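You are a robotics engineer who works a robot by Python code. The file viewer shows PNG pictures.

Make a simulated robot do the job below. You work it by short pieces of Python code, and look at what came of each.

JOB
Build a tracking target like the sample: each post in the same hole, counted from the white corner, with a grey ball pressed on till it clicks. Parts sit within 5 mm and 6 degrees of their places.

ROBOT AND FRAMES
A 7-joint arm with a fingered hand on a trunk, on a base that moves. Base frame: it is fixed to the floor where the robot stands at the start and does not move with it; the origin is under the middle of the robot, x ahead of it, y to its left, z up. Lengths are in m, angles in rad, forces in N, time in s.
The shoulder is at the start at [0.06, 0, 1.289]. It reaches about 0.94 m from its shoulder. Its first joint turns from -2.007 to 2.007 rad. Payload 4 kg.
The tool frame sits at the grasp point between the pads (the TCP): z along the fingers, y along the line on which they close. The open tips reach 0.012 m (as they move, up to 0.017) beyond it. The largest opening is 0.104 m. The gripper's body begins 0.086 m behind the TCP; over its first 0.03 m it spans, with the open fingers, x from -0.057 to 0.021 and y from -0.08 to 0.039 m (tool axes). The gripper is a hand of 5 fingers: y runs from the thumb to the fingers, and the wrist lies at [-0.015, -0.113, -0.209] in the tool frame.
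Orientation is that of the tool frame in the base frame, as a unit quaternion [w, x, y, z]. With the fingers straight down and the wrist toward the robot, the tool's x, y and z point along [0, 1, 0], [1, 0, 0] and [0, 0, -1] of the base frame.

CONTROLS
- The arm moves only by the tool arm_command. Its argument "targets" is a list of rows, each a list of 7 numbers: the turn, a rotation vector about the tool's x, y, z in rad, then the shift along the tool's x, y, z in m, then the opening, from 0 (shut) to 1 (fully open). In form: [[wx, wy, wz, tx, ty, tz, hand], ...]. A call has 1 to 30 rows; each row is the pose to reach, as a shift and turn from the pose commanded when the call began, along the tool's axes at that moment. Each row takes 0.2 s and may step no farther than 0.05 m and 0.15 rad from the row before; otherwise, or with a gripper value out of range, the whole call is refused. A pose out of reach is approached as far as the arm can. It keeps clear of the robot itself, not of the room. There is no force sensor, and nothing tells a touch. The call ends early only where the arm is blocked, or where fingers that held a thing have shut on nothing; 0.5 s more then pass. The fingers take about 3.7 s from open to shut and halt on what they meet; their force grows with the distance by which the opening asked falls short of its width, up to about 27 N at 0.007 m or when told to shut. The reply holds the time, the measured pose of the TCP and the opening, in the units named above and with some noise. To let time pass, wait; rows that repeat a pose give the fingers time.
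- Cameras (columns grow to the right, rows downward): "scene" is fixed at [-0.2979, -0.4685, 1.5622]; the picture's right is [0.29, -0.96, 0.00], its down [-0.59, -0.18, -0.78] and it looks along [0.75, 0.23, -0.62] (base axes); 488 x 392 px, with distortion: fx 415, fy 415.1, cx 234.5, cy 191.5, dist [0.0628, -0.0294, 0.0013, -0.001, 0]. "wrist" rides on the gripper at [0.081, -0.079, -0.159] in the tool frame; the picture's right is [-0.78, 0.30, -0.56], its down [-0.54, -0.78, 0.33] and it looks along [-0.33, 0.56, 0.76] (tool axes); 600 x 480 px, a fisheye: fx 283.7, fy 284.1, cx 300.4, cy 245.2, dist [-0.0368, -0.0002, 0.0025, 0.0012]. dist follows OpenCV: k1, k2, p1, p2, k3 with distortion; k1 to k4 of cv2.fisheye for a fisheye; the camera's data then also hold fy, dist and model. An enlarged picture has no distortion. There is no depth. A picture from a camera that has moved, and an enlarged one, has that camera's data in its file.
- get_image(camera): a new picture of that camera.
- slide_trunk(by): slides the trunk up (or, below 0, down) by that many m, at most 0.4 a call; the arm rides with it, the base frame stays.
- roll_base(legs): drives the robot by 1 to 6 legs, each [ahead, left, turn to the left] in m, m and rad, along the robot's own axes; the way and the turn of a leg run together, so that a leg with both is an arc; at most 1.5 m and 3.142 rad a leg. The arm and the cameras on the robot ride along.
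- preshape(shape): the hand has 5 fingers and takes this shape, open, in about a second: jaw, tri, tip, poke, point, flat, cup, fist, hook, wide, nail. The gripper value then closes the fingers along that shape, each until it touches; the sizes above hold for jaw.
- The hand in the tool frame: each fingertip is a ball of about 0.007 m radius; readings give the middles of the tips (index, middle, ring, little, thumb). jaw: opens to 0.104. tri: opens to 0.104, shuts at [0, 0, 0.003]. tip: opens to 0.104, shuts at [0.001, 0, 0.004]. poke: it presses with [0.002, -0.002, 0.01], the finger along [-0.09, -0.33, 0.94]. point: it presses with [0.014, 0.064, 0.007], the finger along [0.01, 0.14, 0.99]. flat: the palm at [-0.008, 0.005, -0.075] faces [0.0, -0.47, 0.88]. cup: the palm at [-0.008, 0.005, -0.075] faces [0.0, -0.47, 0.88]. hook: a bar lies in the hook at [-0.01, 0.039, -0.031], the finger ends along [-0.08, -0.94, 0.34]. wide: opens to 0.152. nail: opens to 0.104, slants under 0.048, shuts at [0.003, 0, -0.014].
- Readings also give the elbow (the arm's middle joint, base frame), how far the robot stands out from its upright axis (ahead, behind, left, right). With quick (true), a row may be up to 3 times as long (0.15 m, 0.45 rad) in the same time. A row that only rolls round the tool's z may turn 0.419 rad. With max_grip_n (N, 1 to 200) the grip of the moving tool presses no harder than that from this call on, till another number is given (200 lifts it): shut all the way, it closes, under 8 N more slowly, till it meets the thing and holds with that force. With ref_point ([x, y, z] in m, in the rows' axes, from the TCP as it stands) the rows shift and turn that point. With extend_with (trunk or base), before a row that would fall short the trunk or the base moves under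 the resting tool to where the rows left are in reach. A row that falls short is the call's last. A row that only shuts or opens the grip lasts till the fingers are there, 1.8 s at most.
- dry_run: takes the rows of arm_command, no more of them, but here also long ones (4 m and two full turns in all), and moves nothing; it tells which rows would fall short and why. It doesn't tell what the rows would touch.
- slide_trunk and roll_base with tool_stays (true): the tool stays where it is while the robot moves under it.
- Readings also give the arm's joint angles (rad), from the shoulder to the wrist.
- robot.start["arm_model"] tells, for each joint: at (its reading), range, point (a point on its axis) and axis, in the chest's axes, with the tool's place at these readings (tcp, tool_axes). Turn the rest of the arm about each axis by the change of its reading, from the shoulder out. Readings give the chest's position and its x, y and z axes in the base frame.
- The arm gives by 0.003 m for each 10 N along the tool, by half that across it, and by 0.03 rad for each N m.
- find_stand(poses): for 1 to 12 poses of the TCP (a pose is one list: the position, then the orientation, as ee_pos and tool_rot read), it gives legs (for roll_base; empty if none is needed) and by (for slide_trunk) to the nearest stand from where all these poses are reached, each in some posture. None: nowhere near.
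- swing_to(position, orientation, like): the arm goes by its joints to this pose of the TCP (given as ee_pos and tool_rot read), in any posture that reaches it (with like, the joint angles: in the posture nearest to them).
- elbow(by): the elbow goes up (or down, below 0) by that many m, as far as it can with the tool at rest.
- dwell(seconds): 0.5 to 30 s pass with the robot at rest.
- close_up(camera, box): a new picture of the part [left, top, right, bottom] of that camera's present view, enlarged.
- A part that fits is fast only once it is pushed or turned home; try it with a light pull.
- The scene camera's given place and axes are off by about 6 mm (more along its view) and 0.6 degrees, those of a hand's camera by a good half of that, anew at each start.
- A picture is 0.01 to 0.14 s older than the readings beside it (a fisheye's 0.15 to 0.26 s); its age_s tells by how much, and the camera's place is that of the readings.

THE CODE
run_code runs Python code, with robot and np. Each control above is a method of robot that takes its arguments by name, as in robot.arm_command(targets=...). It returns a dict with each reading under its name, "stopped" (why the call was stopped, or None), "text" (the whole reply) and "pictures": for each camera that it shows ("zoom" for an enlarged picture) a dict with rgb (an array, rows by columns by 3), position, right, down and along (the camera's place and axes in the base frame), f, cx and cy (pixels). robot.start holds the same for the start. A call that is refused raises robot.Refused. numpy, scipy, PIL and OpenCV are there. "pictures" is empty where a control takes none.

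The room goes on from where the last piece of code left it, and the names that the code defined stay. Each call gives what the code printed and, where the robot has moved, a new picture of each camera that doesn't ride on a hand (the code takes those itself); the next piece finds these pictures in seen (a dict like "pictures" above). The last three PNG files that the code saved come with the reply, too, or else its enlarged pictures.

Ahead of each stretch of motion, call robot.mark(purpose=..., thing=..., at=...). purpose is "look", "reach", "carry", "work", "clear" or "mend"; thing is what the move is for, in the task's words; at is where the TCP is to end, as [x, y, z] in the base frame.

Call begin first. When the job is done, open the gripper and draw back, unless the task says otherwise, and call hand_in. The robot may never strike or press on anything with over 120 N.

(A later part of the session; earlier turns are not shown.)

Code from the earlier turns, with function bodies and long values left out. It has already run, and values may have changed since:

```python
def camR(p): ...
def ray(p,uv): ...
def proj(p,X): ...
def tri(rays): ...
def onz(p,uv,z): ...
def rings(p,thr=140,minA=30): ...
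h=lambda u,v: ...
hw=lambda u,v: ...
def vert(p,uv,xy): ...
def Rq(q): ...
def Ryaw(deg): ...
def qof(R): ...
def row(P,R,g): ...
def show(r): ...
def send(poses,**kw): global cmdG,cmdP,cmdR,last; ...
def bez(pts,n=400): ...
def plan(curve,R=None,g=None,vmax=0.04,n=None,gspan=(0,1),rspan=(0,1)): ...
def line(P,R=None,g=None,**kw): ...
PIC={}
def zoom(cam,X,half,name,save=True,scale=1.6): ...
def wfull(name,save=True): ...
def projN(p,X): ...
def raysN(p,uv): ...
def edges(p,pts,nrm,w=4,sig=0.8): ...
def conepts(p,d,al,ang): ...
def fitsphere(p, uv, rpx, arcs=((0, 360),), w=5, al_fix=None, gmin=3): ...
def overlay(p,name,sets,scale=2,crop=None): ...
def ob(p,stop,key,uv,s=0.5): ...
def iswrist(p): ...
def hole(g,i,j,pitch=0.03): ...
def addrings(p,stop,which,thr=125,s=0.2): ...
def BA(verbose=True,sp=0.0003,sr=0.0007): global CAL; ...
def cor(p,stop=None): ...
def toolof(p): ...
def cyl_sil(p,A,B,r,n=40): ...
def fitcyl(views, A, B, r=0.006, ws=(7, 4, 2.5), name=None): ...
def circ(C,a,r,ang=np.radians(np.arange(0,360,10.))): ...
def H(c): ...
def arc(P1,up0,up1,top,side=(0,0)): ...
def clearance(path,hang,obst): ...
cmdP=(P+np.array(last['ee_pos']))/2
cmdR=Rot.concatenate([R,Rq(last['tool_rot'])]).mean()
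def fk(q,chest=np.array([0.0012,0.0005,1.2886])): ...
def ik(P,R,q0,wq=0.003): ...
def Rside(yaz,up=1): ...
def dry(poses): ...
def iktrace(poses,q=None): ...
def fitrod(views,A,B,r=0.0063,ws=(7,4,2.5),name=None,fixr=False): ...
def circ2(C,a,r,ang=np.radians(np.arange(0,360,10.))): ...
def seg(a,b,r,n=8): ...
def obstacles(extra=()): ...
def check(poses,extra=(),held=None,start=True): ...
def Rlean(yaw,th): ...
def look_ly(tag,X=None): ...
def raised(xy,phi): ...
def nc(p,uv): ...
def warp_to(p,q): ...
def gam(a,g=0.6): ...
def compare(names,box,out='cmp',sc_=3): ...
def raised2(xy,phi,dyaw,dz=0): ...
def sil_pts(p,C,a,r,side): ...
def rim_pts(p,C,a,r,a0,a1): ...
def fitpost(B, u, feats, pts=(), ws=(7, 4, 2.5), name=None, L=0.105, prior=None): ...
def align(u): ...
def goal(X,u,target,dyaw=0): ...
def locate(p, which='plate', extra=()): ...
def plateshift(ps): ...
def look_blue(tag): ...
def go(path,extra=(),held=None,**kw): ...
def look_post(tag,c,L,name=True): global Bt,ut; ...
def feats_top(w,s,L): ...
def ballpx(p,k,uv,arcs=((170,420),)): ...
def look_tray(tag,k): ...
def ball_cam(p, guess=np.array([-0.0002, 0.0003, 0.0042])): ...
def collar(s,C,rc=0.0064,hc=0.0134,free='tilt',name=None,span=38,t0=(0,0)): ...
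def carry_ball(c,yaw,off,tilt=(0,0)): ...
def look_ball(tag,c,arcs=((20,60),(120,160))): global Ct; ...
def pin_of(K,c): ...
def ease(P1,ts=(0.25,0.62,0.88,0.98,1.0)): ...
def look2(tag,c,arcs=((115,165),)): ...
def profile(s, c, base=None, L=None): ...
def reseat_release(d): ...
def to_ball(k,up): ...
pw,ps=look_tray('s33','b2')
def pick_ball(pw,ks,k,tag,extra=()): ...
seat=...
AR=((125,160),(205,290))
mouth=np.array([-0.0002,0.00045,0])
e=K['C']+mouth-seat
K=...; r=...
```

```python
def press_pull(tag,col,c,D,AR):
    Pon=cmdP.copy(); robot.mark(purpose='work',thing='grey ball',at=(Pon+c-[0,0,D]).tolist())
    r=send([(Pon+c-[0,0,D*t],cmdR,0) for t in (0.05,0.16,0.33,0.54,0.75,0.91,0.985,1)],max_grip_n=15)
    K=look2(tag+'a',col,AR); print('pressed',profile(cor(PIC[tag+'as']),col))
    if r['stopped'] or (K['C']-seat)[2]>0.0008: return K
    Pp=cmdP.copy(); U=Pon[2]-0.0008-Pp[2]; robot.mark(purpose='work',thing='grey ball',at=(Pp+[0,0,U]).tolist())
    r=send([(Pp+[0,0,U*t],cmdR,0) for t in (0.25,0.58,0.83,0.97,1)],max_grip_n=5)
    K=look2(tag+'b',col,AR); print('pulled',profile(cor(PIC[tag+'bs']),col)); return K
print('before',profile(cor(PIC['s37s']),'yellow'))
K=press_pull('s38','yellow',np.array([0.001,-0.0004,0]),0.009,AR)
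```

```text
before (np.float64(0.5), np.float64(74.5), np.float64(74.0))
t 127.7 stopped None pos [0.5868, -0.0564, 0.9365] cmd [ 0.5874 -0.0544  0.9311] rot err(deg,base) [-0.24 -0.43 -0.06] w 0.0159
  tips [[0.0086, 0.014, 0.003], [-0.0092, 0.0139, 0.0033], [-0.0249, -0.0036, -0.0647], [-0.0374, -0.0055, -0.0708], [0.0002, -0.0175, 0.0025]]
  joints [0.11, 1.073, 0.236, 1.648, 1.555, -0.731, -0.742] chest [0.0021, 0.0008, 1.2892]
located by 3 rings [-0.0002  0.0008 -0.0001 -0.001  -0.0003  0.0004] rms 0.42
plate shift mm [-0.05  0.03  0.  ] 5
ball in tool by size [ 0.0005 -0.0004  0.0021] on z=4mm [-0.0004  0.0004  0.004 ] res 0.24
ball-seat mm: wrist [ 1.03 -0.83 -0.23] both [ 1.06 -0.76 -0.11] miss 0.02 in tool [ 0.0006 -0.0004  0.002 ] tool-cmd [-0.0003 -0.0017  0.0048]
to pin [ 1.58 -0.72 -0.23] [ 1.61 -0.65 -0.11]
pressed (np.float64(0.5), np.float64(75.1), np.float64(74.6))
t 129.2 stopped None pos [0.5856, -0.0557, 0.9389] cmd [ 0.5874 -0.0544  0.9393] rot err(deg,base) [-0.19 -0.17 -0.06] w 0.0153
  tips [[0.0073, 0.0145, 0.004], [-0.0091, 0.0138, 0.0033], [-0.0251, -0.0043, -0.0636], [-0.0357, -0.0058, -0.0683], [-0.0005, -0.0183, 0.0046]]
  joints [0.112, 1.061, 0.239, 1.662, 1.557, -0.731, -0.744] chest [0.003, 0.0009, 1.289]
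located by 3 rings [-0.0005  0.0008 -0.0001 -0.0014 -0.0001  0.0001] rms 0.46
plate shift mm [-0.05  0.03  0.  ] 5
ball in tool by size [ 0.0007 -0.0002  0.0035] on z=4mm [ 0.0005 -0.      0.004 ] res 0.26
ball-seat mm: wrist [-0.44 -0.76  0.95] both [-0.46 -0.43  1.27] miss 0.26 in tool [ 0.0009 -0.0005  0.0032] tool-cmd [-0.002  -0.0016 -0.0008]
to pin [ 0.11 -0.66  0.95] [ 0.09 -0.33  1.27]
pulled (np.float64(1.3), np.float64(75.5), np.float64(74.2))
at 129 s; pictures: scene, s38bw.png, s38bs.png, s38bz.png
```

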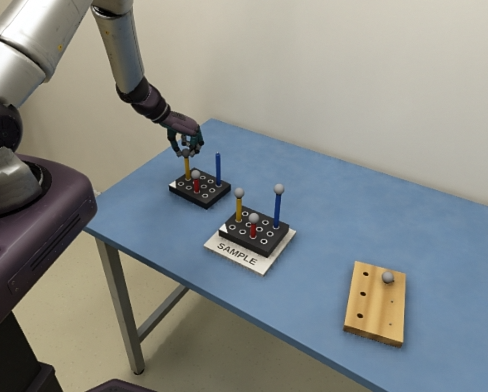

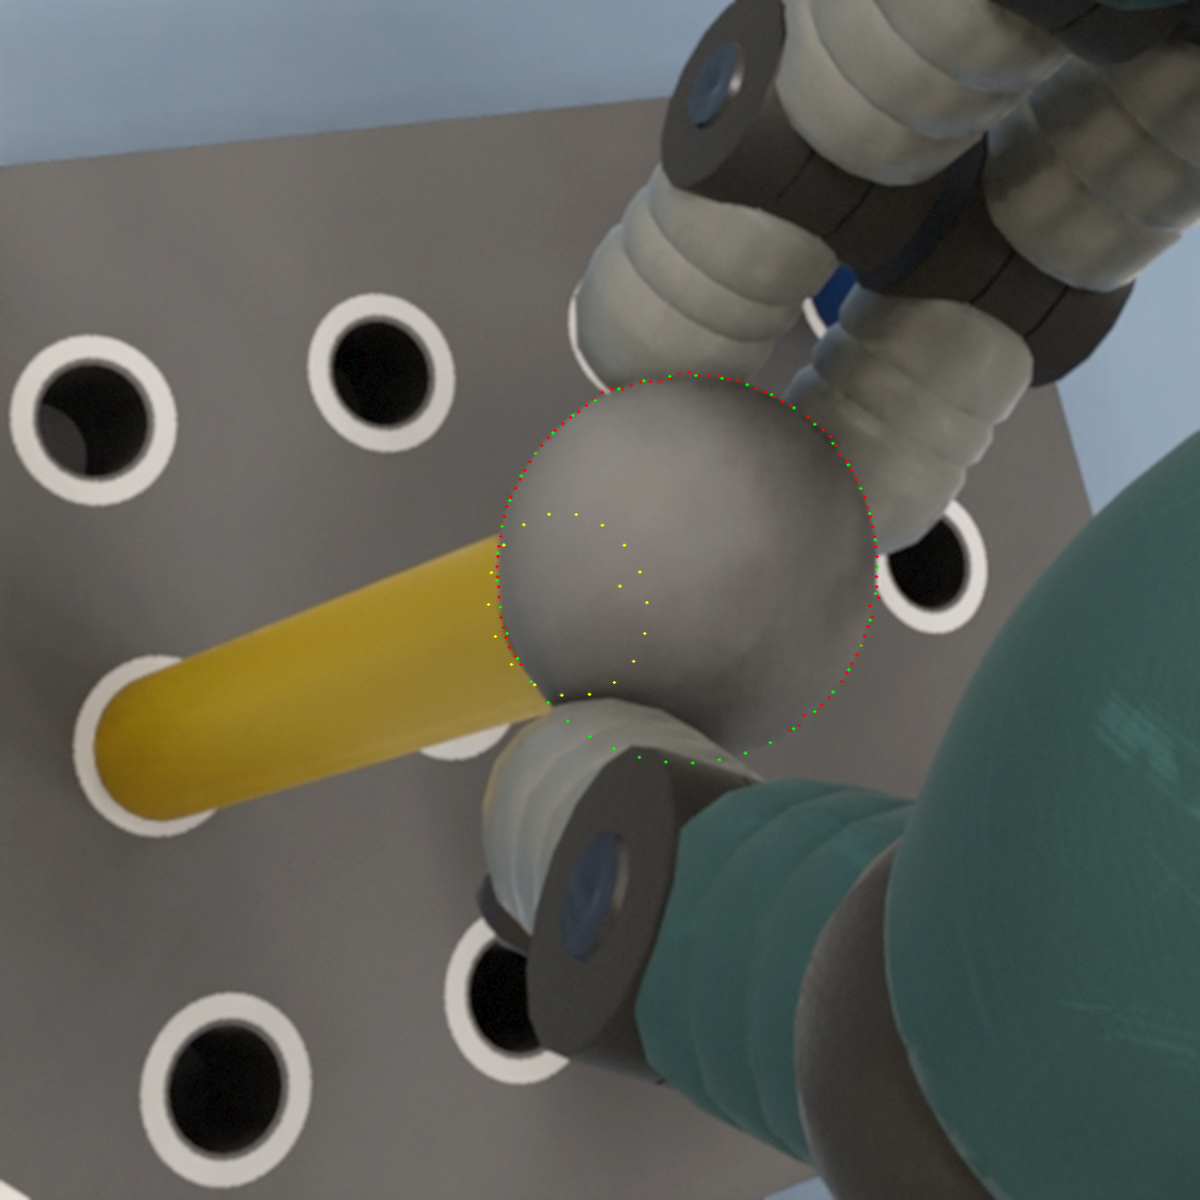

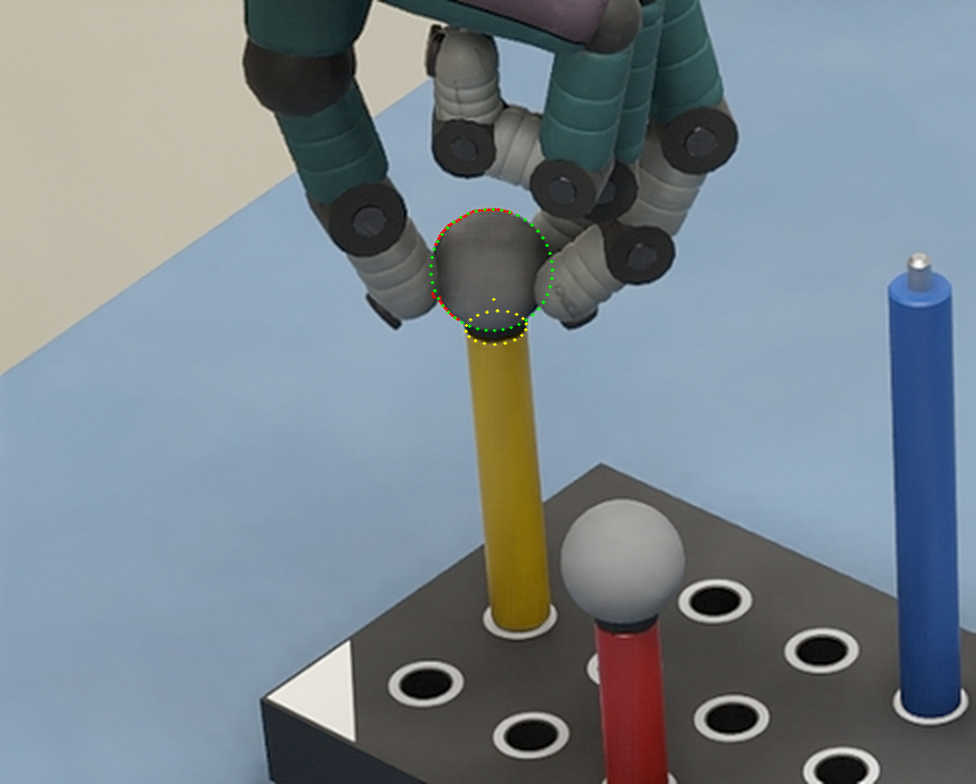

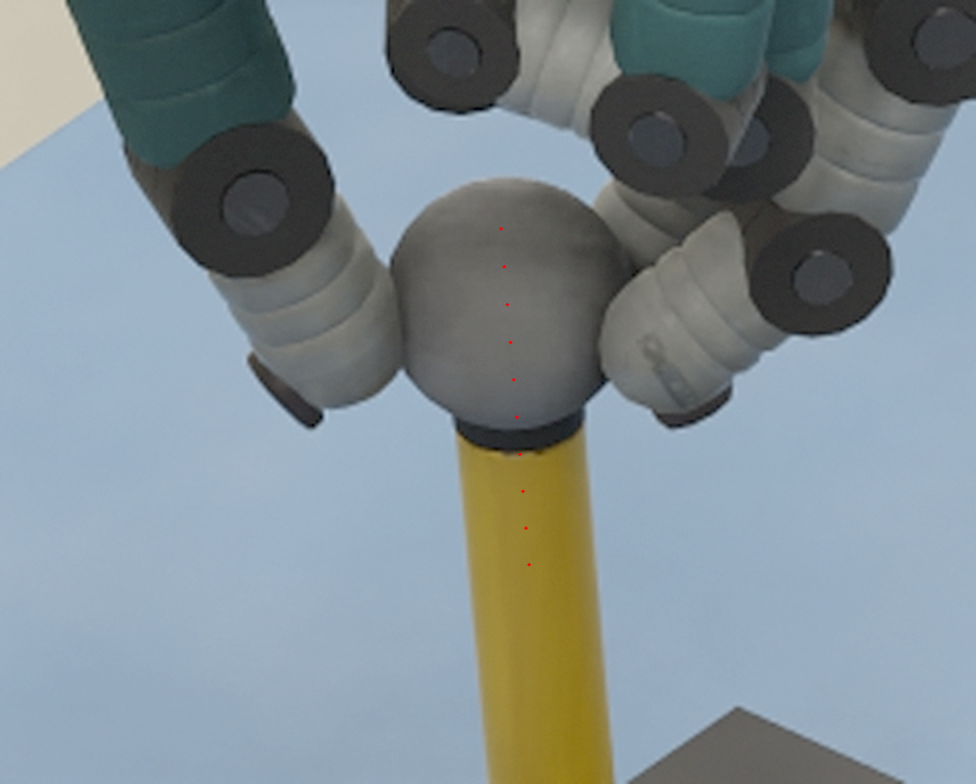

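```python
r=reseat_release(0.0033)
PL=[('pb',H('blue'),0.955,False),('pr',H('red'),0.904,True),('py',H('yellow'),0.934,True)]
r=to_ball('b1',0.03)
zoom('scene',[0.56,-0.10,0.895],35,'s39p'); pw,ps=look_tray('s39','b1')
```

```text
t 130.1 stopped None pos [0.5857, -0.0558, 0.9375] cmd [ 0.5874 -0.0544  0.936 ] rot err(deg,base) [-0.3  -0.2  -0.06] w 0.0162
  tips [[0.0073, 0.0145, 0.004], [-0.0091, 0.0138, 0.0033], [-0.0257, -0.0059, -0.0622], [-0.0355, -0.0058, -0.0666], [-0.0003, -0.0178, 0.0032]]
  joints [0.11, 1.066, 0.237, 1.658, 1.553, -0.73, -0.74] chest [0.0028, 0.0009, 1.289]
t 131.7 stopped None pos [0.5854, -0.0568, 0.9373] cmd [ 0.5874 -0.0544  0.937 ] rot err(deg,base) [-0.19 -0.17 -0.06] w 0.043
  tips [[0.0096, 0.0278, 0.0038], [-0.009, 0.0284, 0.0041], [-0.0249, -0.0058, -0.0563], [-0.0358, -0.0093, -0.0615], [-0.0003, -0.0289, 0.0023]]
  joints [0.112, 1.068, 0.236, 1.656, 1.553, -0.728, -0.74] chest [0.003, 0.0009, 1.289]
  clear sblue 0.055;  clear syellow 0.102;  clear sred 0.14; rows 23 max step 0.043 zmax 1.054
  near: {'pb': (0.038, 0, [-0.048, 0.025, -0.022]), 'pr': (0.037, 0, [-0.048, 0.025, -0.022]), 'py': (0.011, 0, [0.0, -0.03, -0.015])}
t 137.4 stopped None pos [0.3701, -0.6117, 0.8902] cmd [ 0.3715 -0.6099  0.89  ] rot err(deg,base) [-0.    0.11  0.18] w 0.043
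  tips [[0.0096, 0.0278, 0.0038], [-0.009, 0.0284, 0.0041], [-0.0243, -0.007, -0.0561], [-0.0358, -0.0093, -0.0615], [-0.0003, -0.0289, 0.0023]]
  joints [1.093, 1.363, 0.094, 1.051, 1.88, -0.365, -1.581] chest [0.0022, -0.0019, 1.2874]
[ 0.3721 -0.6129  0.8901] [ 0.0005 -0.003   0.0001]
at 137 s; pictures: scene, s39p.png, s39w.png, s39s.png
```

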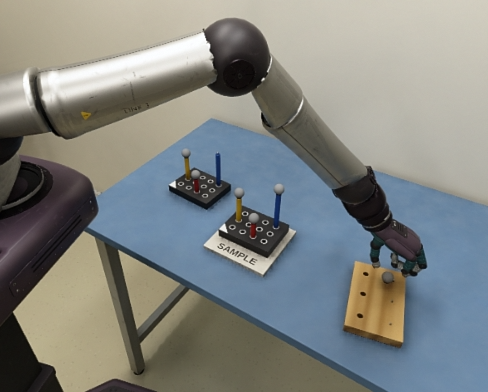

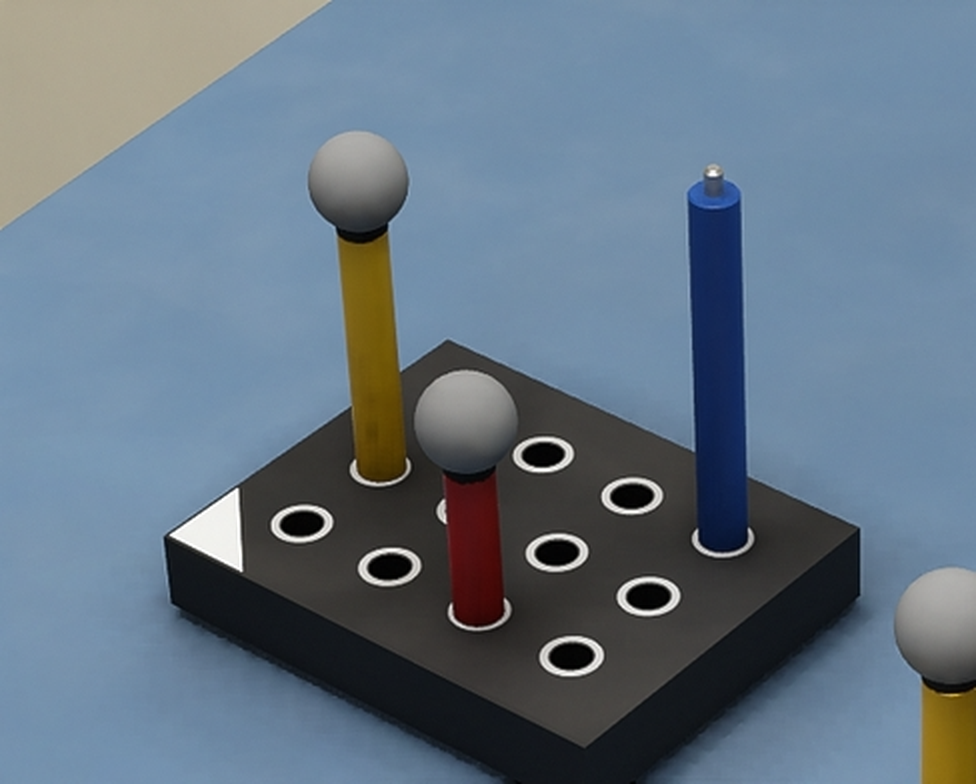

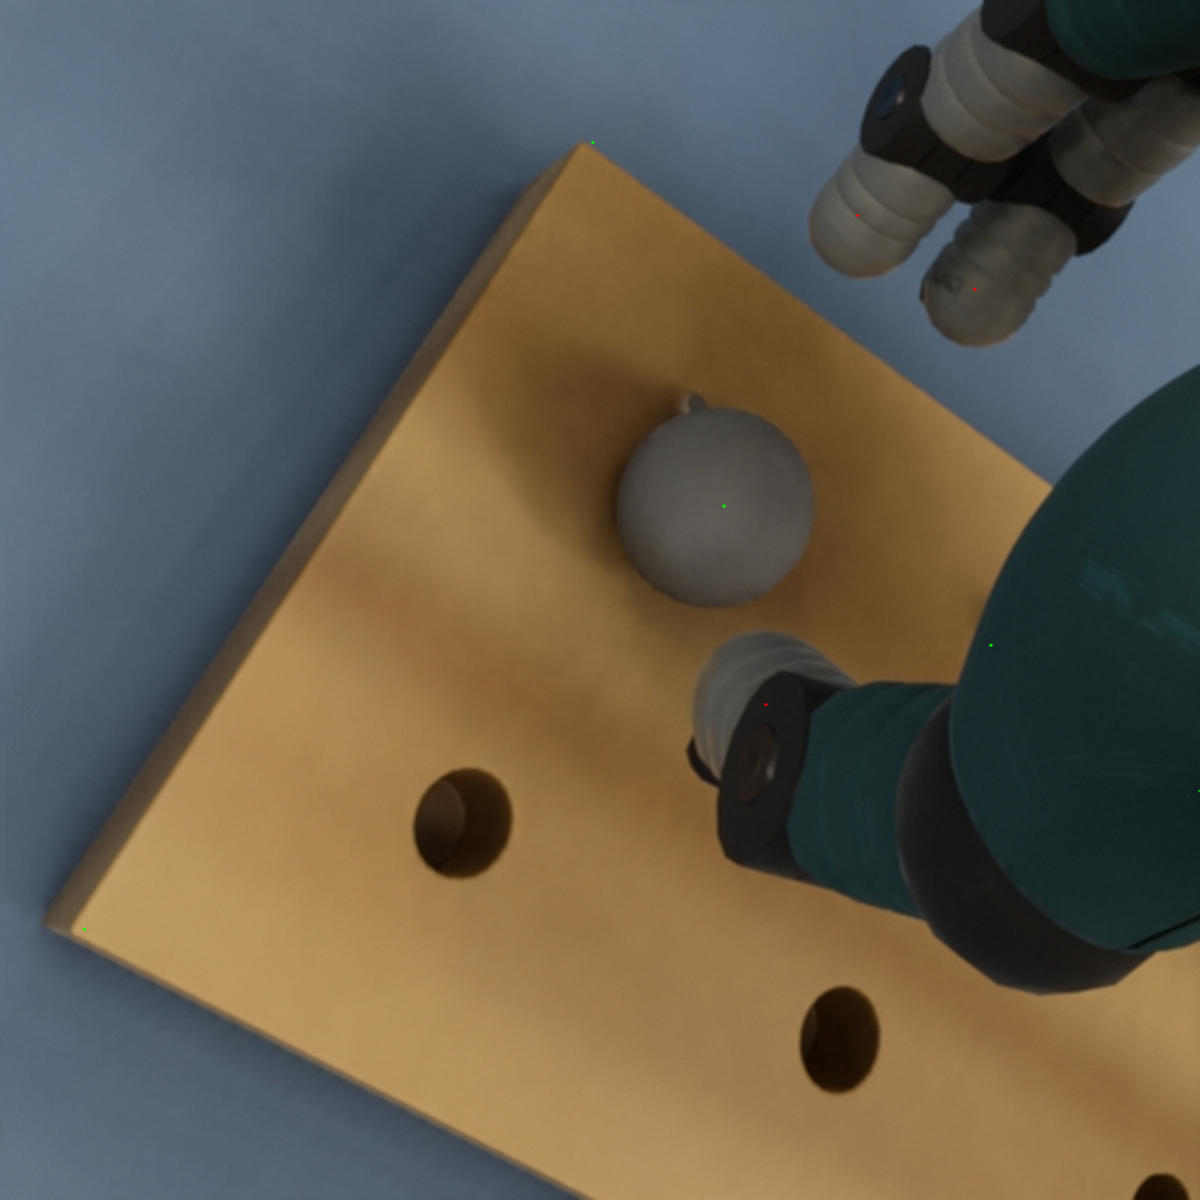

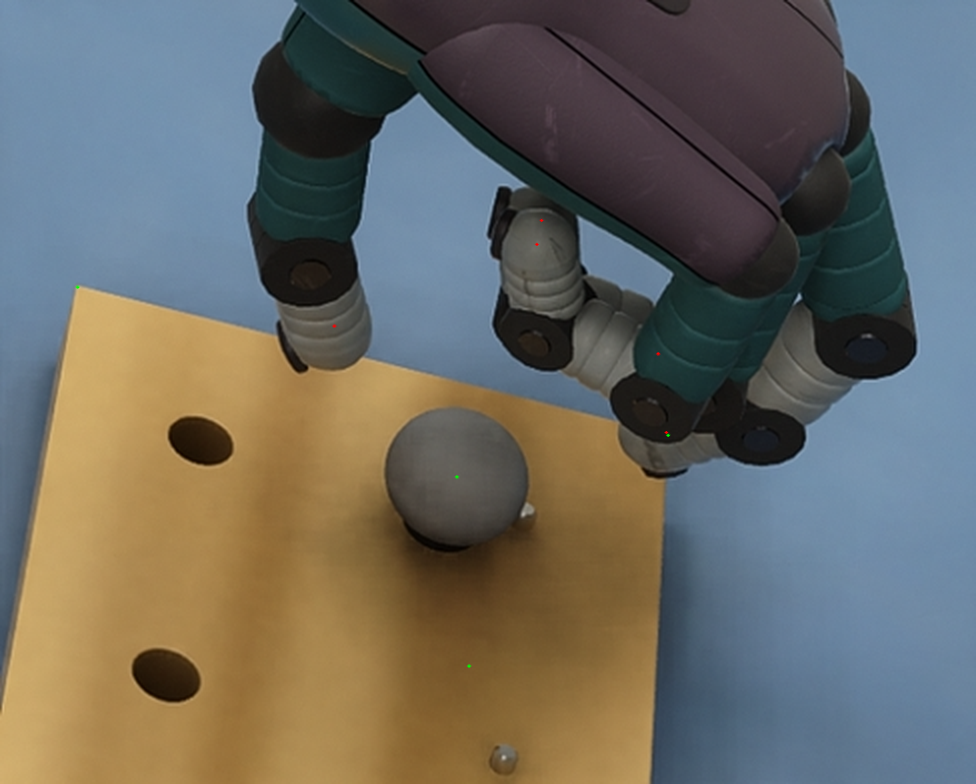

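```python
tl=pick_ball(pw,('b1',),'b1','s40',[(pw,CAL['pt']['c1'],np.array(h(584,141)),0.6),(pw,CAL['pt']['c4'],np.array(h(71,931)),0.6)])
```

```text
located by 0 rings [-0.0008 -0.0005 -0.0002  0.0001  0.001  -0.0003] rms 0.32
ball in tool [ 0.0002 -0.0012  0.0343] [-0.0004 -0.0036 -0.    ]
t 140.7 stopped None pos [0.3701, -0.6095, 0.8629] cmd [ 0.3719 -0.608   0.8607] rot err(deg,base) [-0.12  0.11  0.18] w 0.0156
  tips [[0.0087, 0.0115, 0.004], [-0.0086, 0.0118, 0.0048], [-0.0252, -0.0064, -0.0611], [-0.0365, -0.0084, -0.0672], [0.0002, -0.0206, 0.0029]]
  joints [1.075, 1.426, 0.068, 1.012, 1.85, -0.344, -1.524] chest [0.0022, -0.002, 1.2874]
ball in tool by size [-0.0073  0.0038  0.0188] on z=4mm [-0.0001 -0.0026  0.004 ] res 0.49
[ 0.     -0.0011  0.0002] 0.5340323624951803 moved mm [ -6.8642  -1.0362 -12.0059]
collar [ 8.3 -6.3] res 0.67
at 141 s; pictures: scene, s40w.png, s40s.png, s40c.png
```

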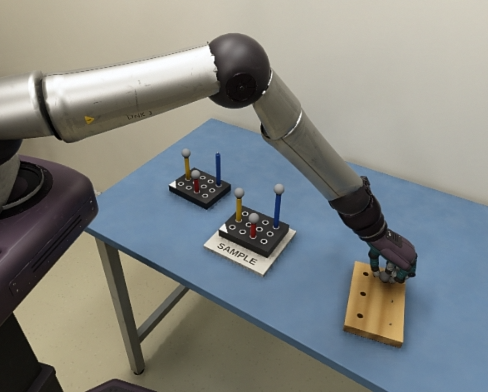

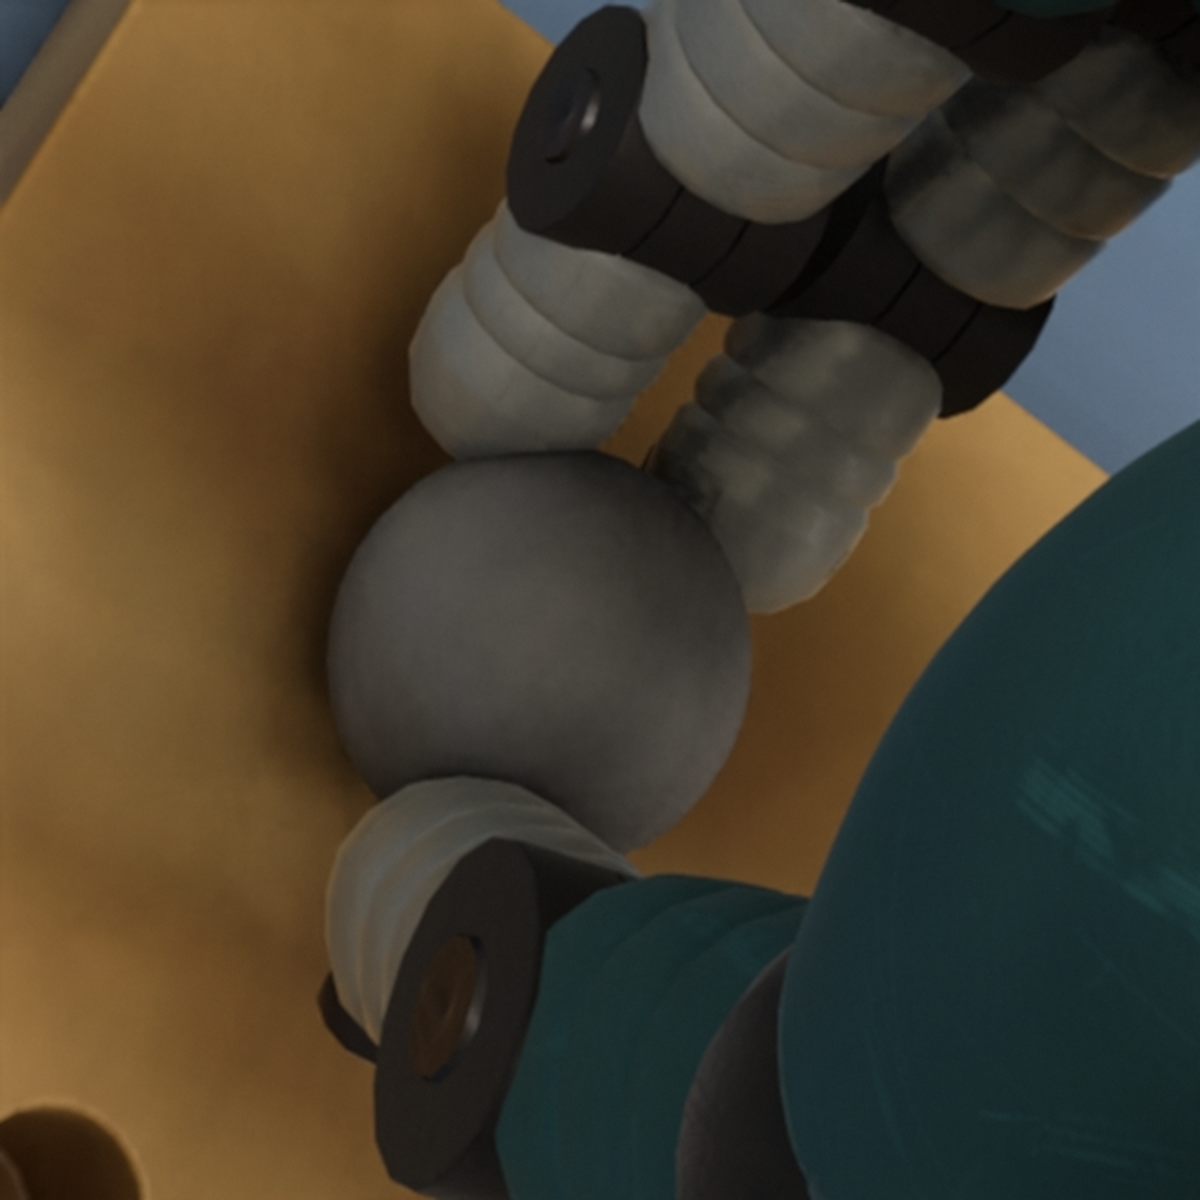

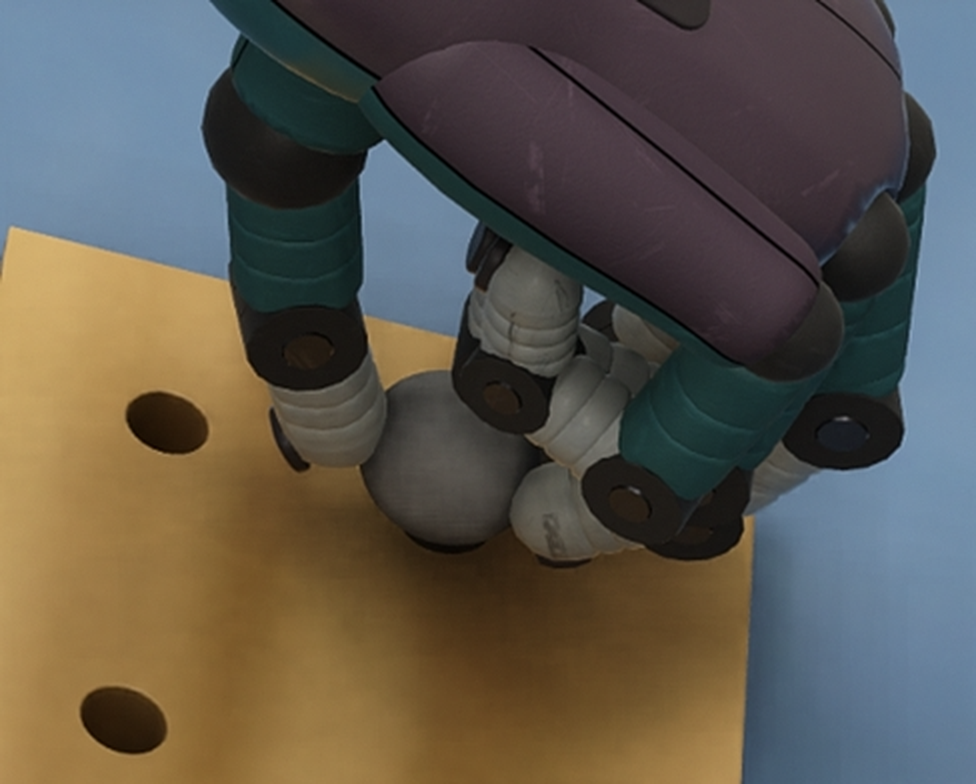

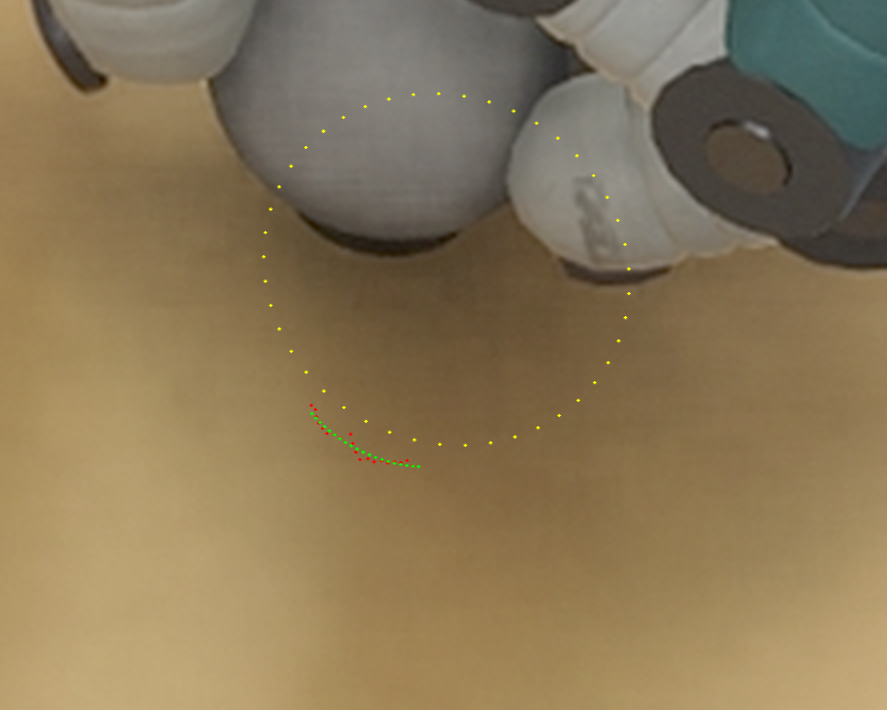

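```python
def held_ball(tag,guess):
    pw,ps=PIC[tag+'w'],PIC[tag+'s']; P,R=toolof(pw)
    f=ball_cam(pw,np.array(guess)); o,d=ray(cor(pw),f['uv']); X=o+d*0.01248/np.sin(f['al']); s=cor(ps); D=np.linalg.norm(X-s['position'])
    fs=fitsphere(s,projN(s,X)[0],0.0125*s['f']/D,((45,65),(130,175),(225,265)),w=8,al_fix=np.arcsin(0.01248/D),gmin=1.5); o,d=ray(s,fs['uv']); C=o+d*D; print(C-X,fs['res'],'moved mm',(C-CAL['pt']['b1'])*1000,'tool-cmd',P-cmdP)
    t=collar(s,C,rc=0.0065); t=collar(s,C,rc=0.0065,name=tag+'c',t0=t); return R.inv().apply(X-P),t
Ct,tl=held_ball('s40',[-0.0005,-0.003,0.007])
```

```text
ball in tool by size [-0.0005 -0.0029  0.0059] on z=4mm [ 0.0004 -0.0037  0.004 ] res 0.21
[-0.0001 -0.0009  0.0001] 0.07514093769322013 moved mm [-0.4247  6.0823  0.8368] tool-cmd [-0.0004 -0.0003  0.0016]
collar [-1.  10.7] res 0.06
collar [-1.  10.7] res 0.06
at 141 s; pictures: s40c.png
```

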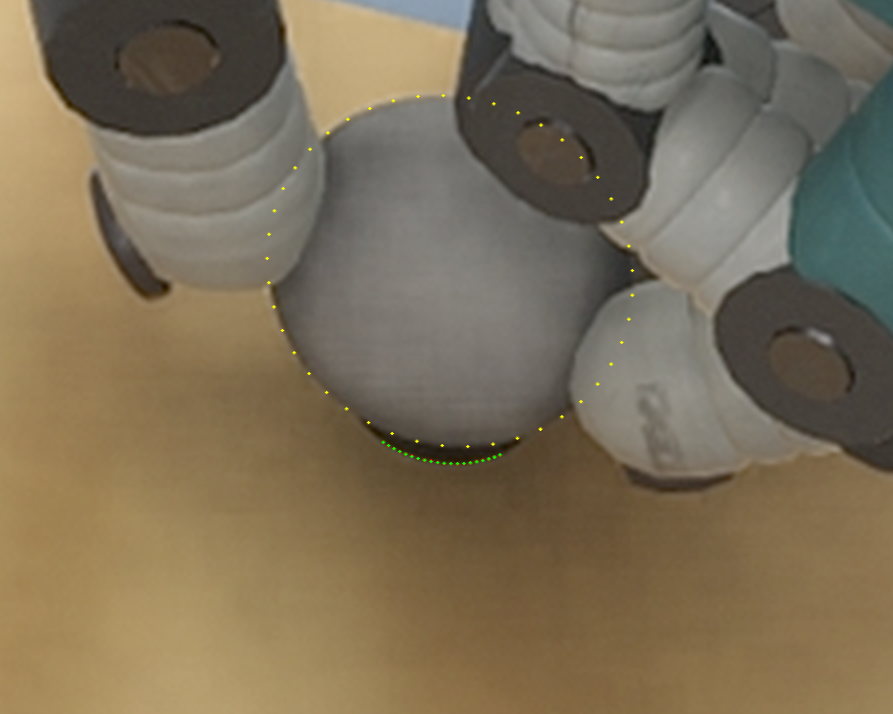

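```python
robot.mark(purpose='carry',thing='grey ball',at=(H('blue')+[0,0,0.124]).tolist())
r=send(line(cmdP+[0,0,0.03],n=5))
zoom('wrist',cmdP+[0,0,-0.005],50,'s41w'); zoom('scene',cmdP+[0,0,0.0],26,'s41s',save=False)
Ct,tl=held_ball('s41',Ct)
```

```text
t 142.1 stopped None pos [0.3703, -0.6087, 0.8907] cmd [ 0.3719 -0.608   0.8907] rot err(deg,base) [-0.12  0.11  0.18] w 0.0145
  tips [[0.0092, 0.0104, 0.004], [-0.0086, 0.0118, 0.0048], [-0.025, -0.0051, -0.0649], [-0.0365, -0.0047, -0.0704], [0.0002, -0.0206, 0.0029]]
  joints [1.079, 1.353, 0.072, 1.068, 1.888, -0.353, -1.566] chest [0.0022, -0.002, 1.287]
ball in tool by size [-0.0006 -0.003   0.0066] on z=4mm [ 0.0006 -0.0041  0.004 ] res 0.18
[-0.0002  0.0003 -0.0003] 0.06177776144063342 moved mm [-0.3861  6.1338 27.8521] tool-cmd [-0.0001 -0.0016 -0.0003]
collar [ 0.3 10.7] res 0.04
collar [ 0.2 10.7] res 0.04
at 142 s; pictures: scene, s41w.png, s41c.png
```

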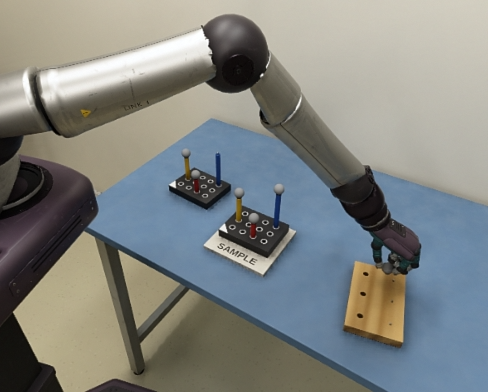

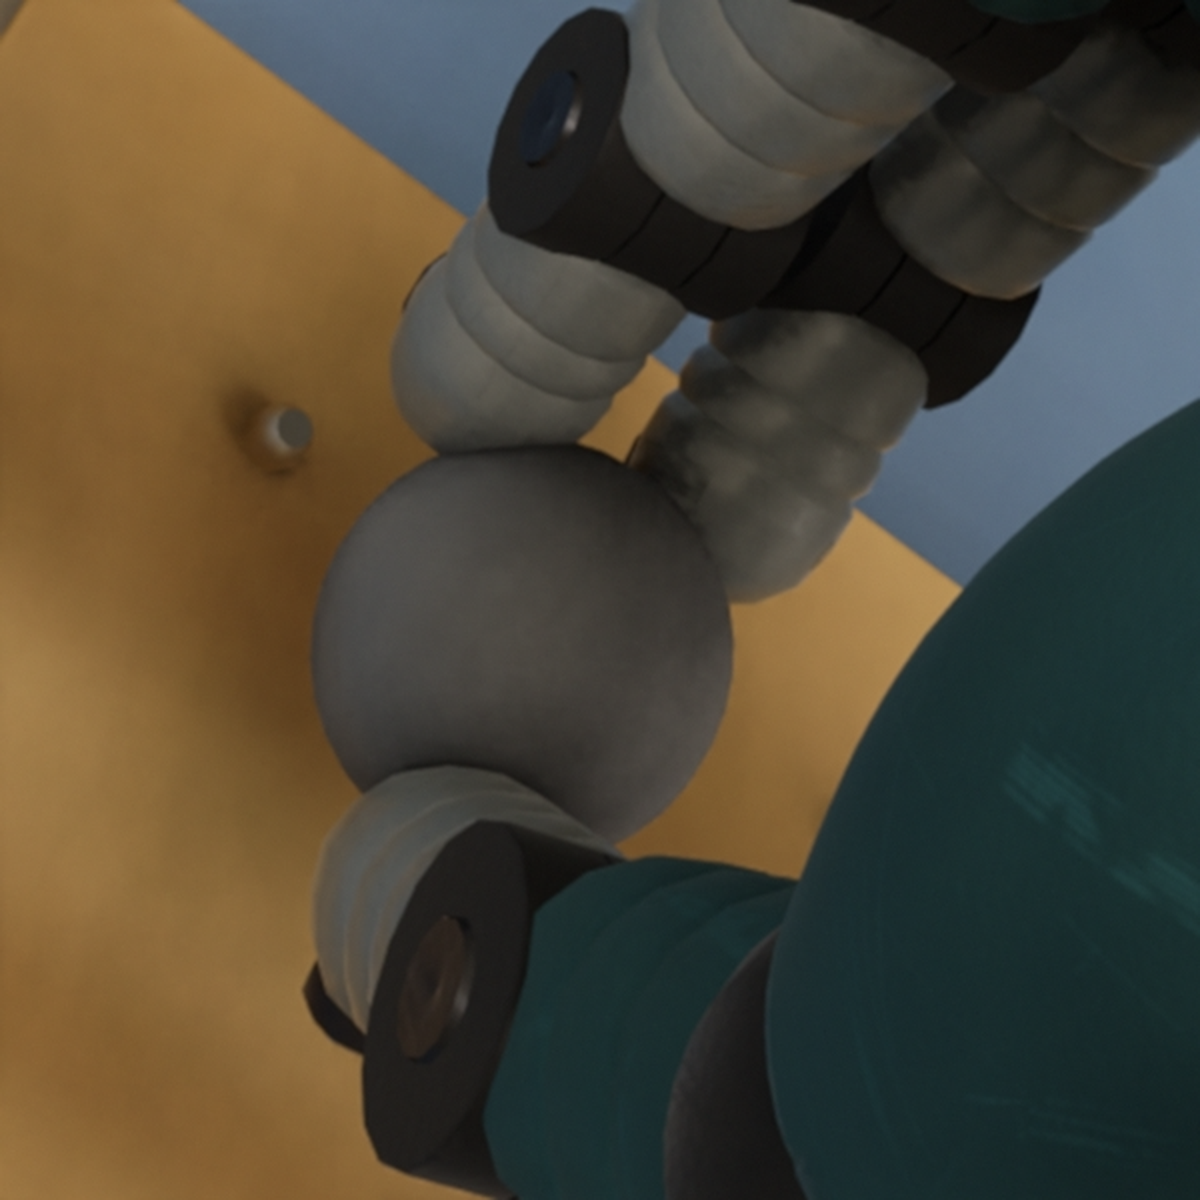

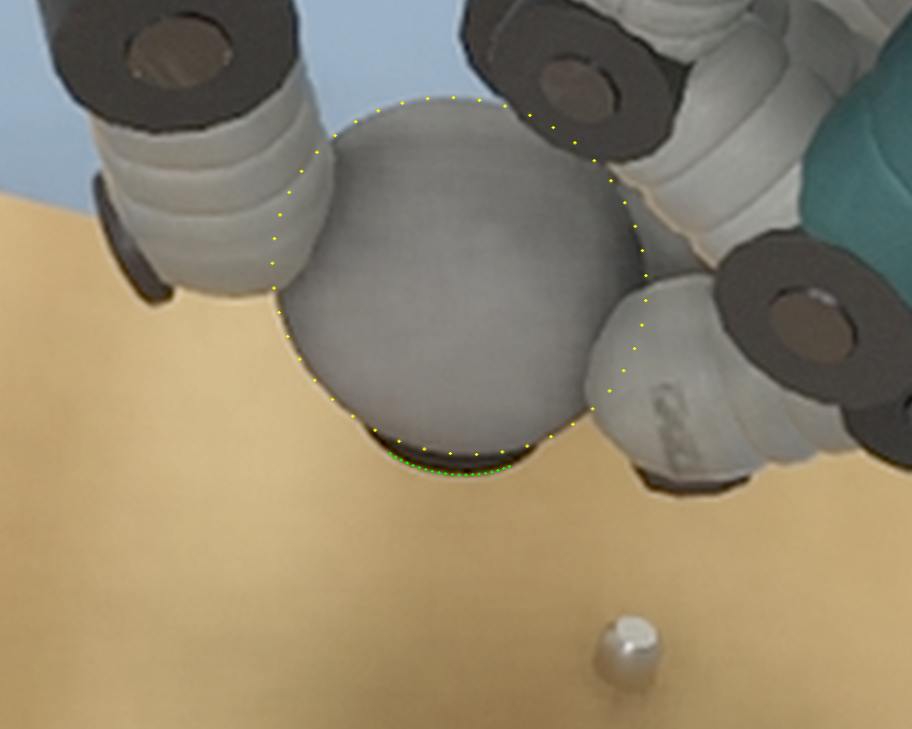

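```python
r=robot.dwell(seconds=1.2); show(r); last=r
zoom('wrist',cmdP+[0,0,-0.005],50,'s42w',save=False); zoom('scene',cmdP+[0,0,0.0],26,'s42s',save=False)
Ct,tl=held_ball('s42',Ct)
for n in ('s40w','s41w','s42w'): f=ball_cam(PIC[n],Ct); print(n,(nc(PIC[n],f['uv'])*190).round(2))
```

```text
t 143.3 stopped None pos [0.3704, -0.6086, 0.8908] cmd [ 0.3719 -0.608   0.8907] rot err(deg,base) [-0.    0.11  0.18] w 0.0145
  tips [[0.0092, 0.0104, 0.004], [-0.0086, 0.0118, 0.0048], [-0.025, -0.0051, -0.0649], [-0.0365, -0.0047, -0.0704], [0.0002, -0.0206, 0.0029]]
  joints [1.079, 1.353, 0.073, 1.068, 1.888, -0.353, -1.566] chest [0.0022, -0.002, 1.287]
ball in tool by size [-0.0006 -0.003   0.0066] on z=4mm [ 0.0006 -0.0041  0.004 ] res 0.18
[-0.0001  0.0003 -0.0001] 0.05736586759343709 moved mm [-0.1386  6.2533 28.0849] tool-cmd [-0.     -0.0014 -0.0002]
collar [ 0.1 10.7] res 0.04
collar [ 0.1 10.8] res 0.04
ball in tool by size [-0.0005 -0.0029  0.0059] on z=4mm [ 0.0004 -0.0037  0.004 ] res 0.21
s40w [-9.79 41.78]
ball in tool by size [-0.0006 -0.003   0.0066] on z=4mm [ 0.0006 -0.0041  0.004 ] res 0.18
s41w [-10.07  42.08]
ball in tool by size [-0.0006 -0.003   0.0066] on z=4mm [ 0.0006 -0.0041  0.004 ] res 0.18
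s42w [-10.08  42.08]
at 143 s; pictures: scene, s42c.png
```

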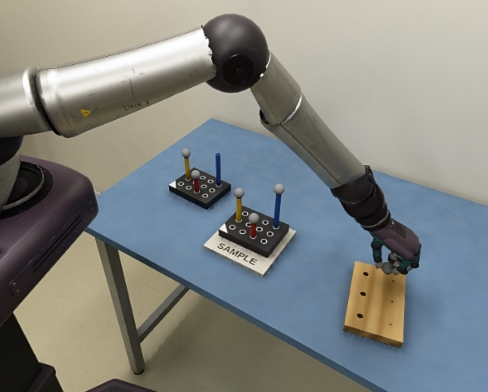

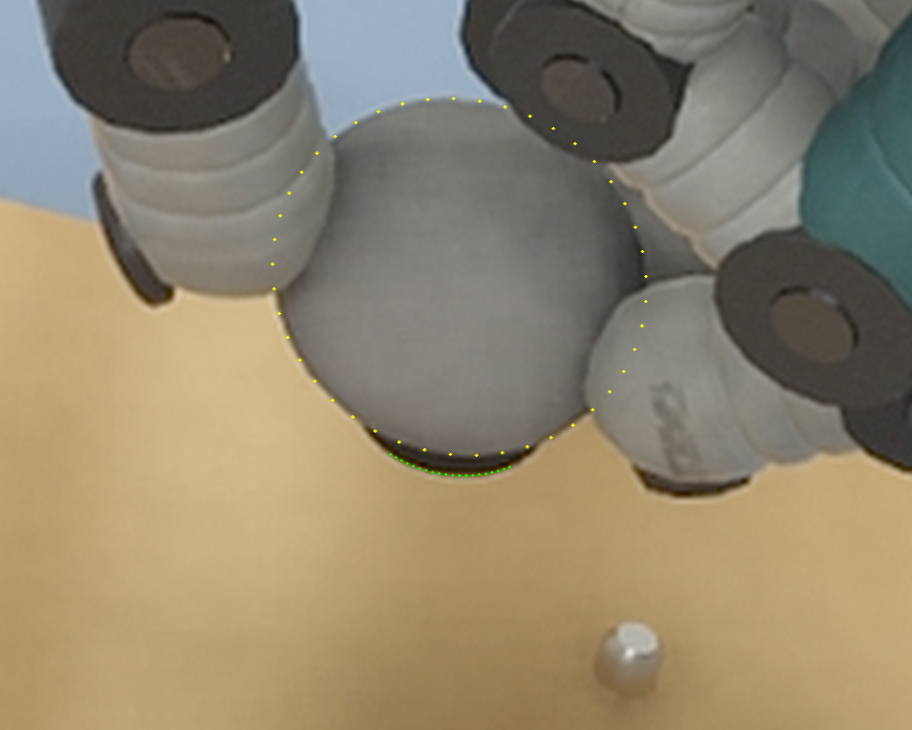

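```python
r=carry_ball('blue',-58,np.array([-0.0014,-0.001,0.0008]),tilt=(0.0,np.radians(11.0)))
if not r['stopped']:
    K=look_ball('s43','blue',AR); pin=pin_of(K,'blue'); seat=np.r_[pin[:2],H('blue')[2]+0.105+0.0134]
    o,d=ray(K['s'],K['fs']['uv']); tl=collar(K['s'],o+d*np.linalg.norm(K['C']-o),rc=0.0065,span=55,name='s43c')
```

```text
clear sblue 0.067;  clear syellow 0.119;  clear sred 0.155;  clear red 0.091;  clear yellow 0.1; rows 23 max step 0.036 zmax 1.062
  near: {'pb': (0.042, 22, [0.005, 0.035, -0.01])}
t 149.0 stopped None pos [0.5855, -0.1537, 0.9916] cmd [ 0.5887 -0.1517  0.9917] rot err(deg,base) [0.06 0.26 0.08] w 0.0142
  tips [[0.0096, 0.012, 0.004], [-0.0086, 0.0118, 0.0048], [-0.0251, -0.0036, -0.0646], [-0.0365, -0.0047, -0.0704], [0.0002, -0.0206, 0.0029]]
  joints [0.482, 0.956, 0.375, 1.597, 1.897, -0.623, -1.384] chest [0.0021, 0.0003, 1.2888]
located by 8 rings [-0.0003  0.0008  0.0003 -0.0014 -0.0006 -0.0001] rms 0.29
plate shift mm [ 0.03 -0.03  0.  ] 6
ball in tool by size [-0.0006 -0.0028  0.0066] on z=4mm [ 0.0006 -0.0039  0.004 ] res 0.19
ball-seat mm: wrist [-0.85 -0.94 21.95] both [-0.85 -1.44 21.48] miss 0.64 in tool [-0.0009 -0.0023  0.007 ] tool-cmd [-0.0023 -0.0018  0.0002]
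top [ 0.5847 -0.1495  0.9504] tilt deg [0.01 0.04] shoulder [ 0.5847 -0.1496  0.8454] foot [ 0.5847 -0.1496  0.8314] res 0.068 sd mm/deg [0.09 0.06 0.11] [0.14 0.08]
pin-hole mm [  0.07  -0.02 109.76]
collar [-2.9 -3.3] res 0.08
at 149 s; pictures: scene, s43w.png, s43s.png, s43c.png
```

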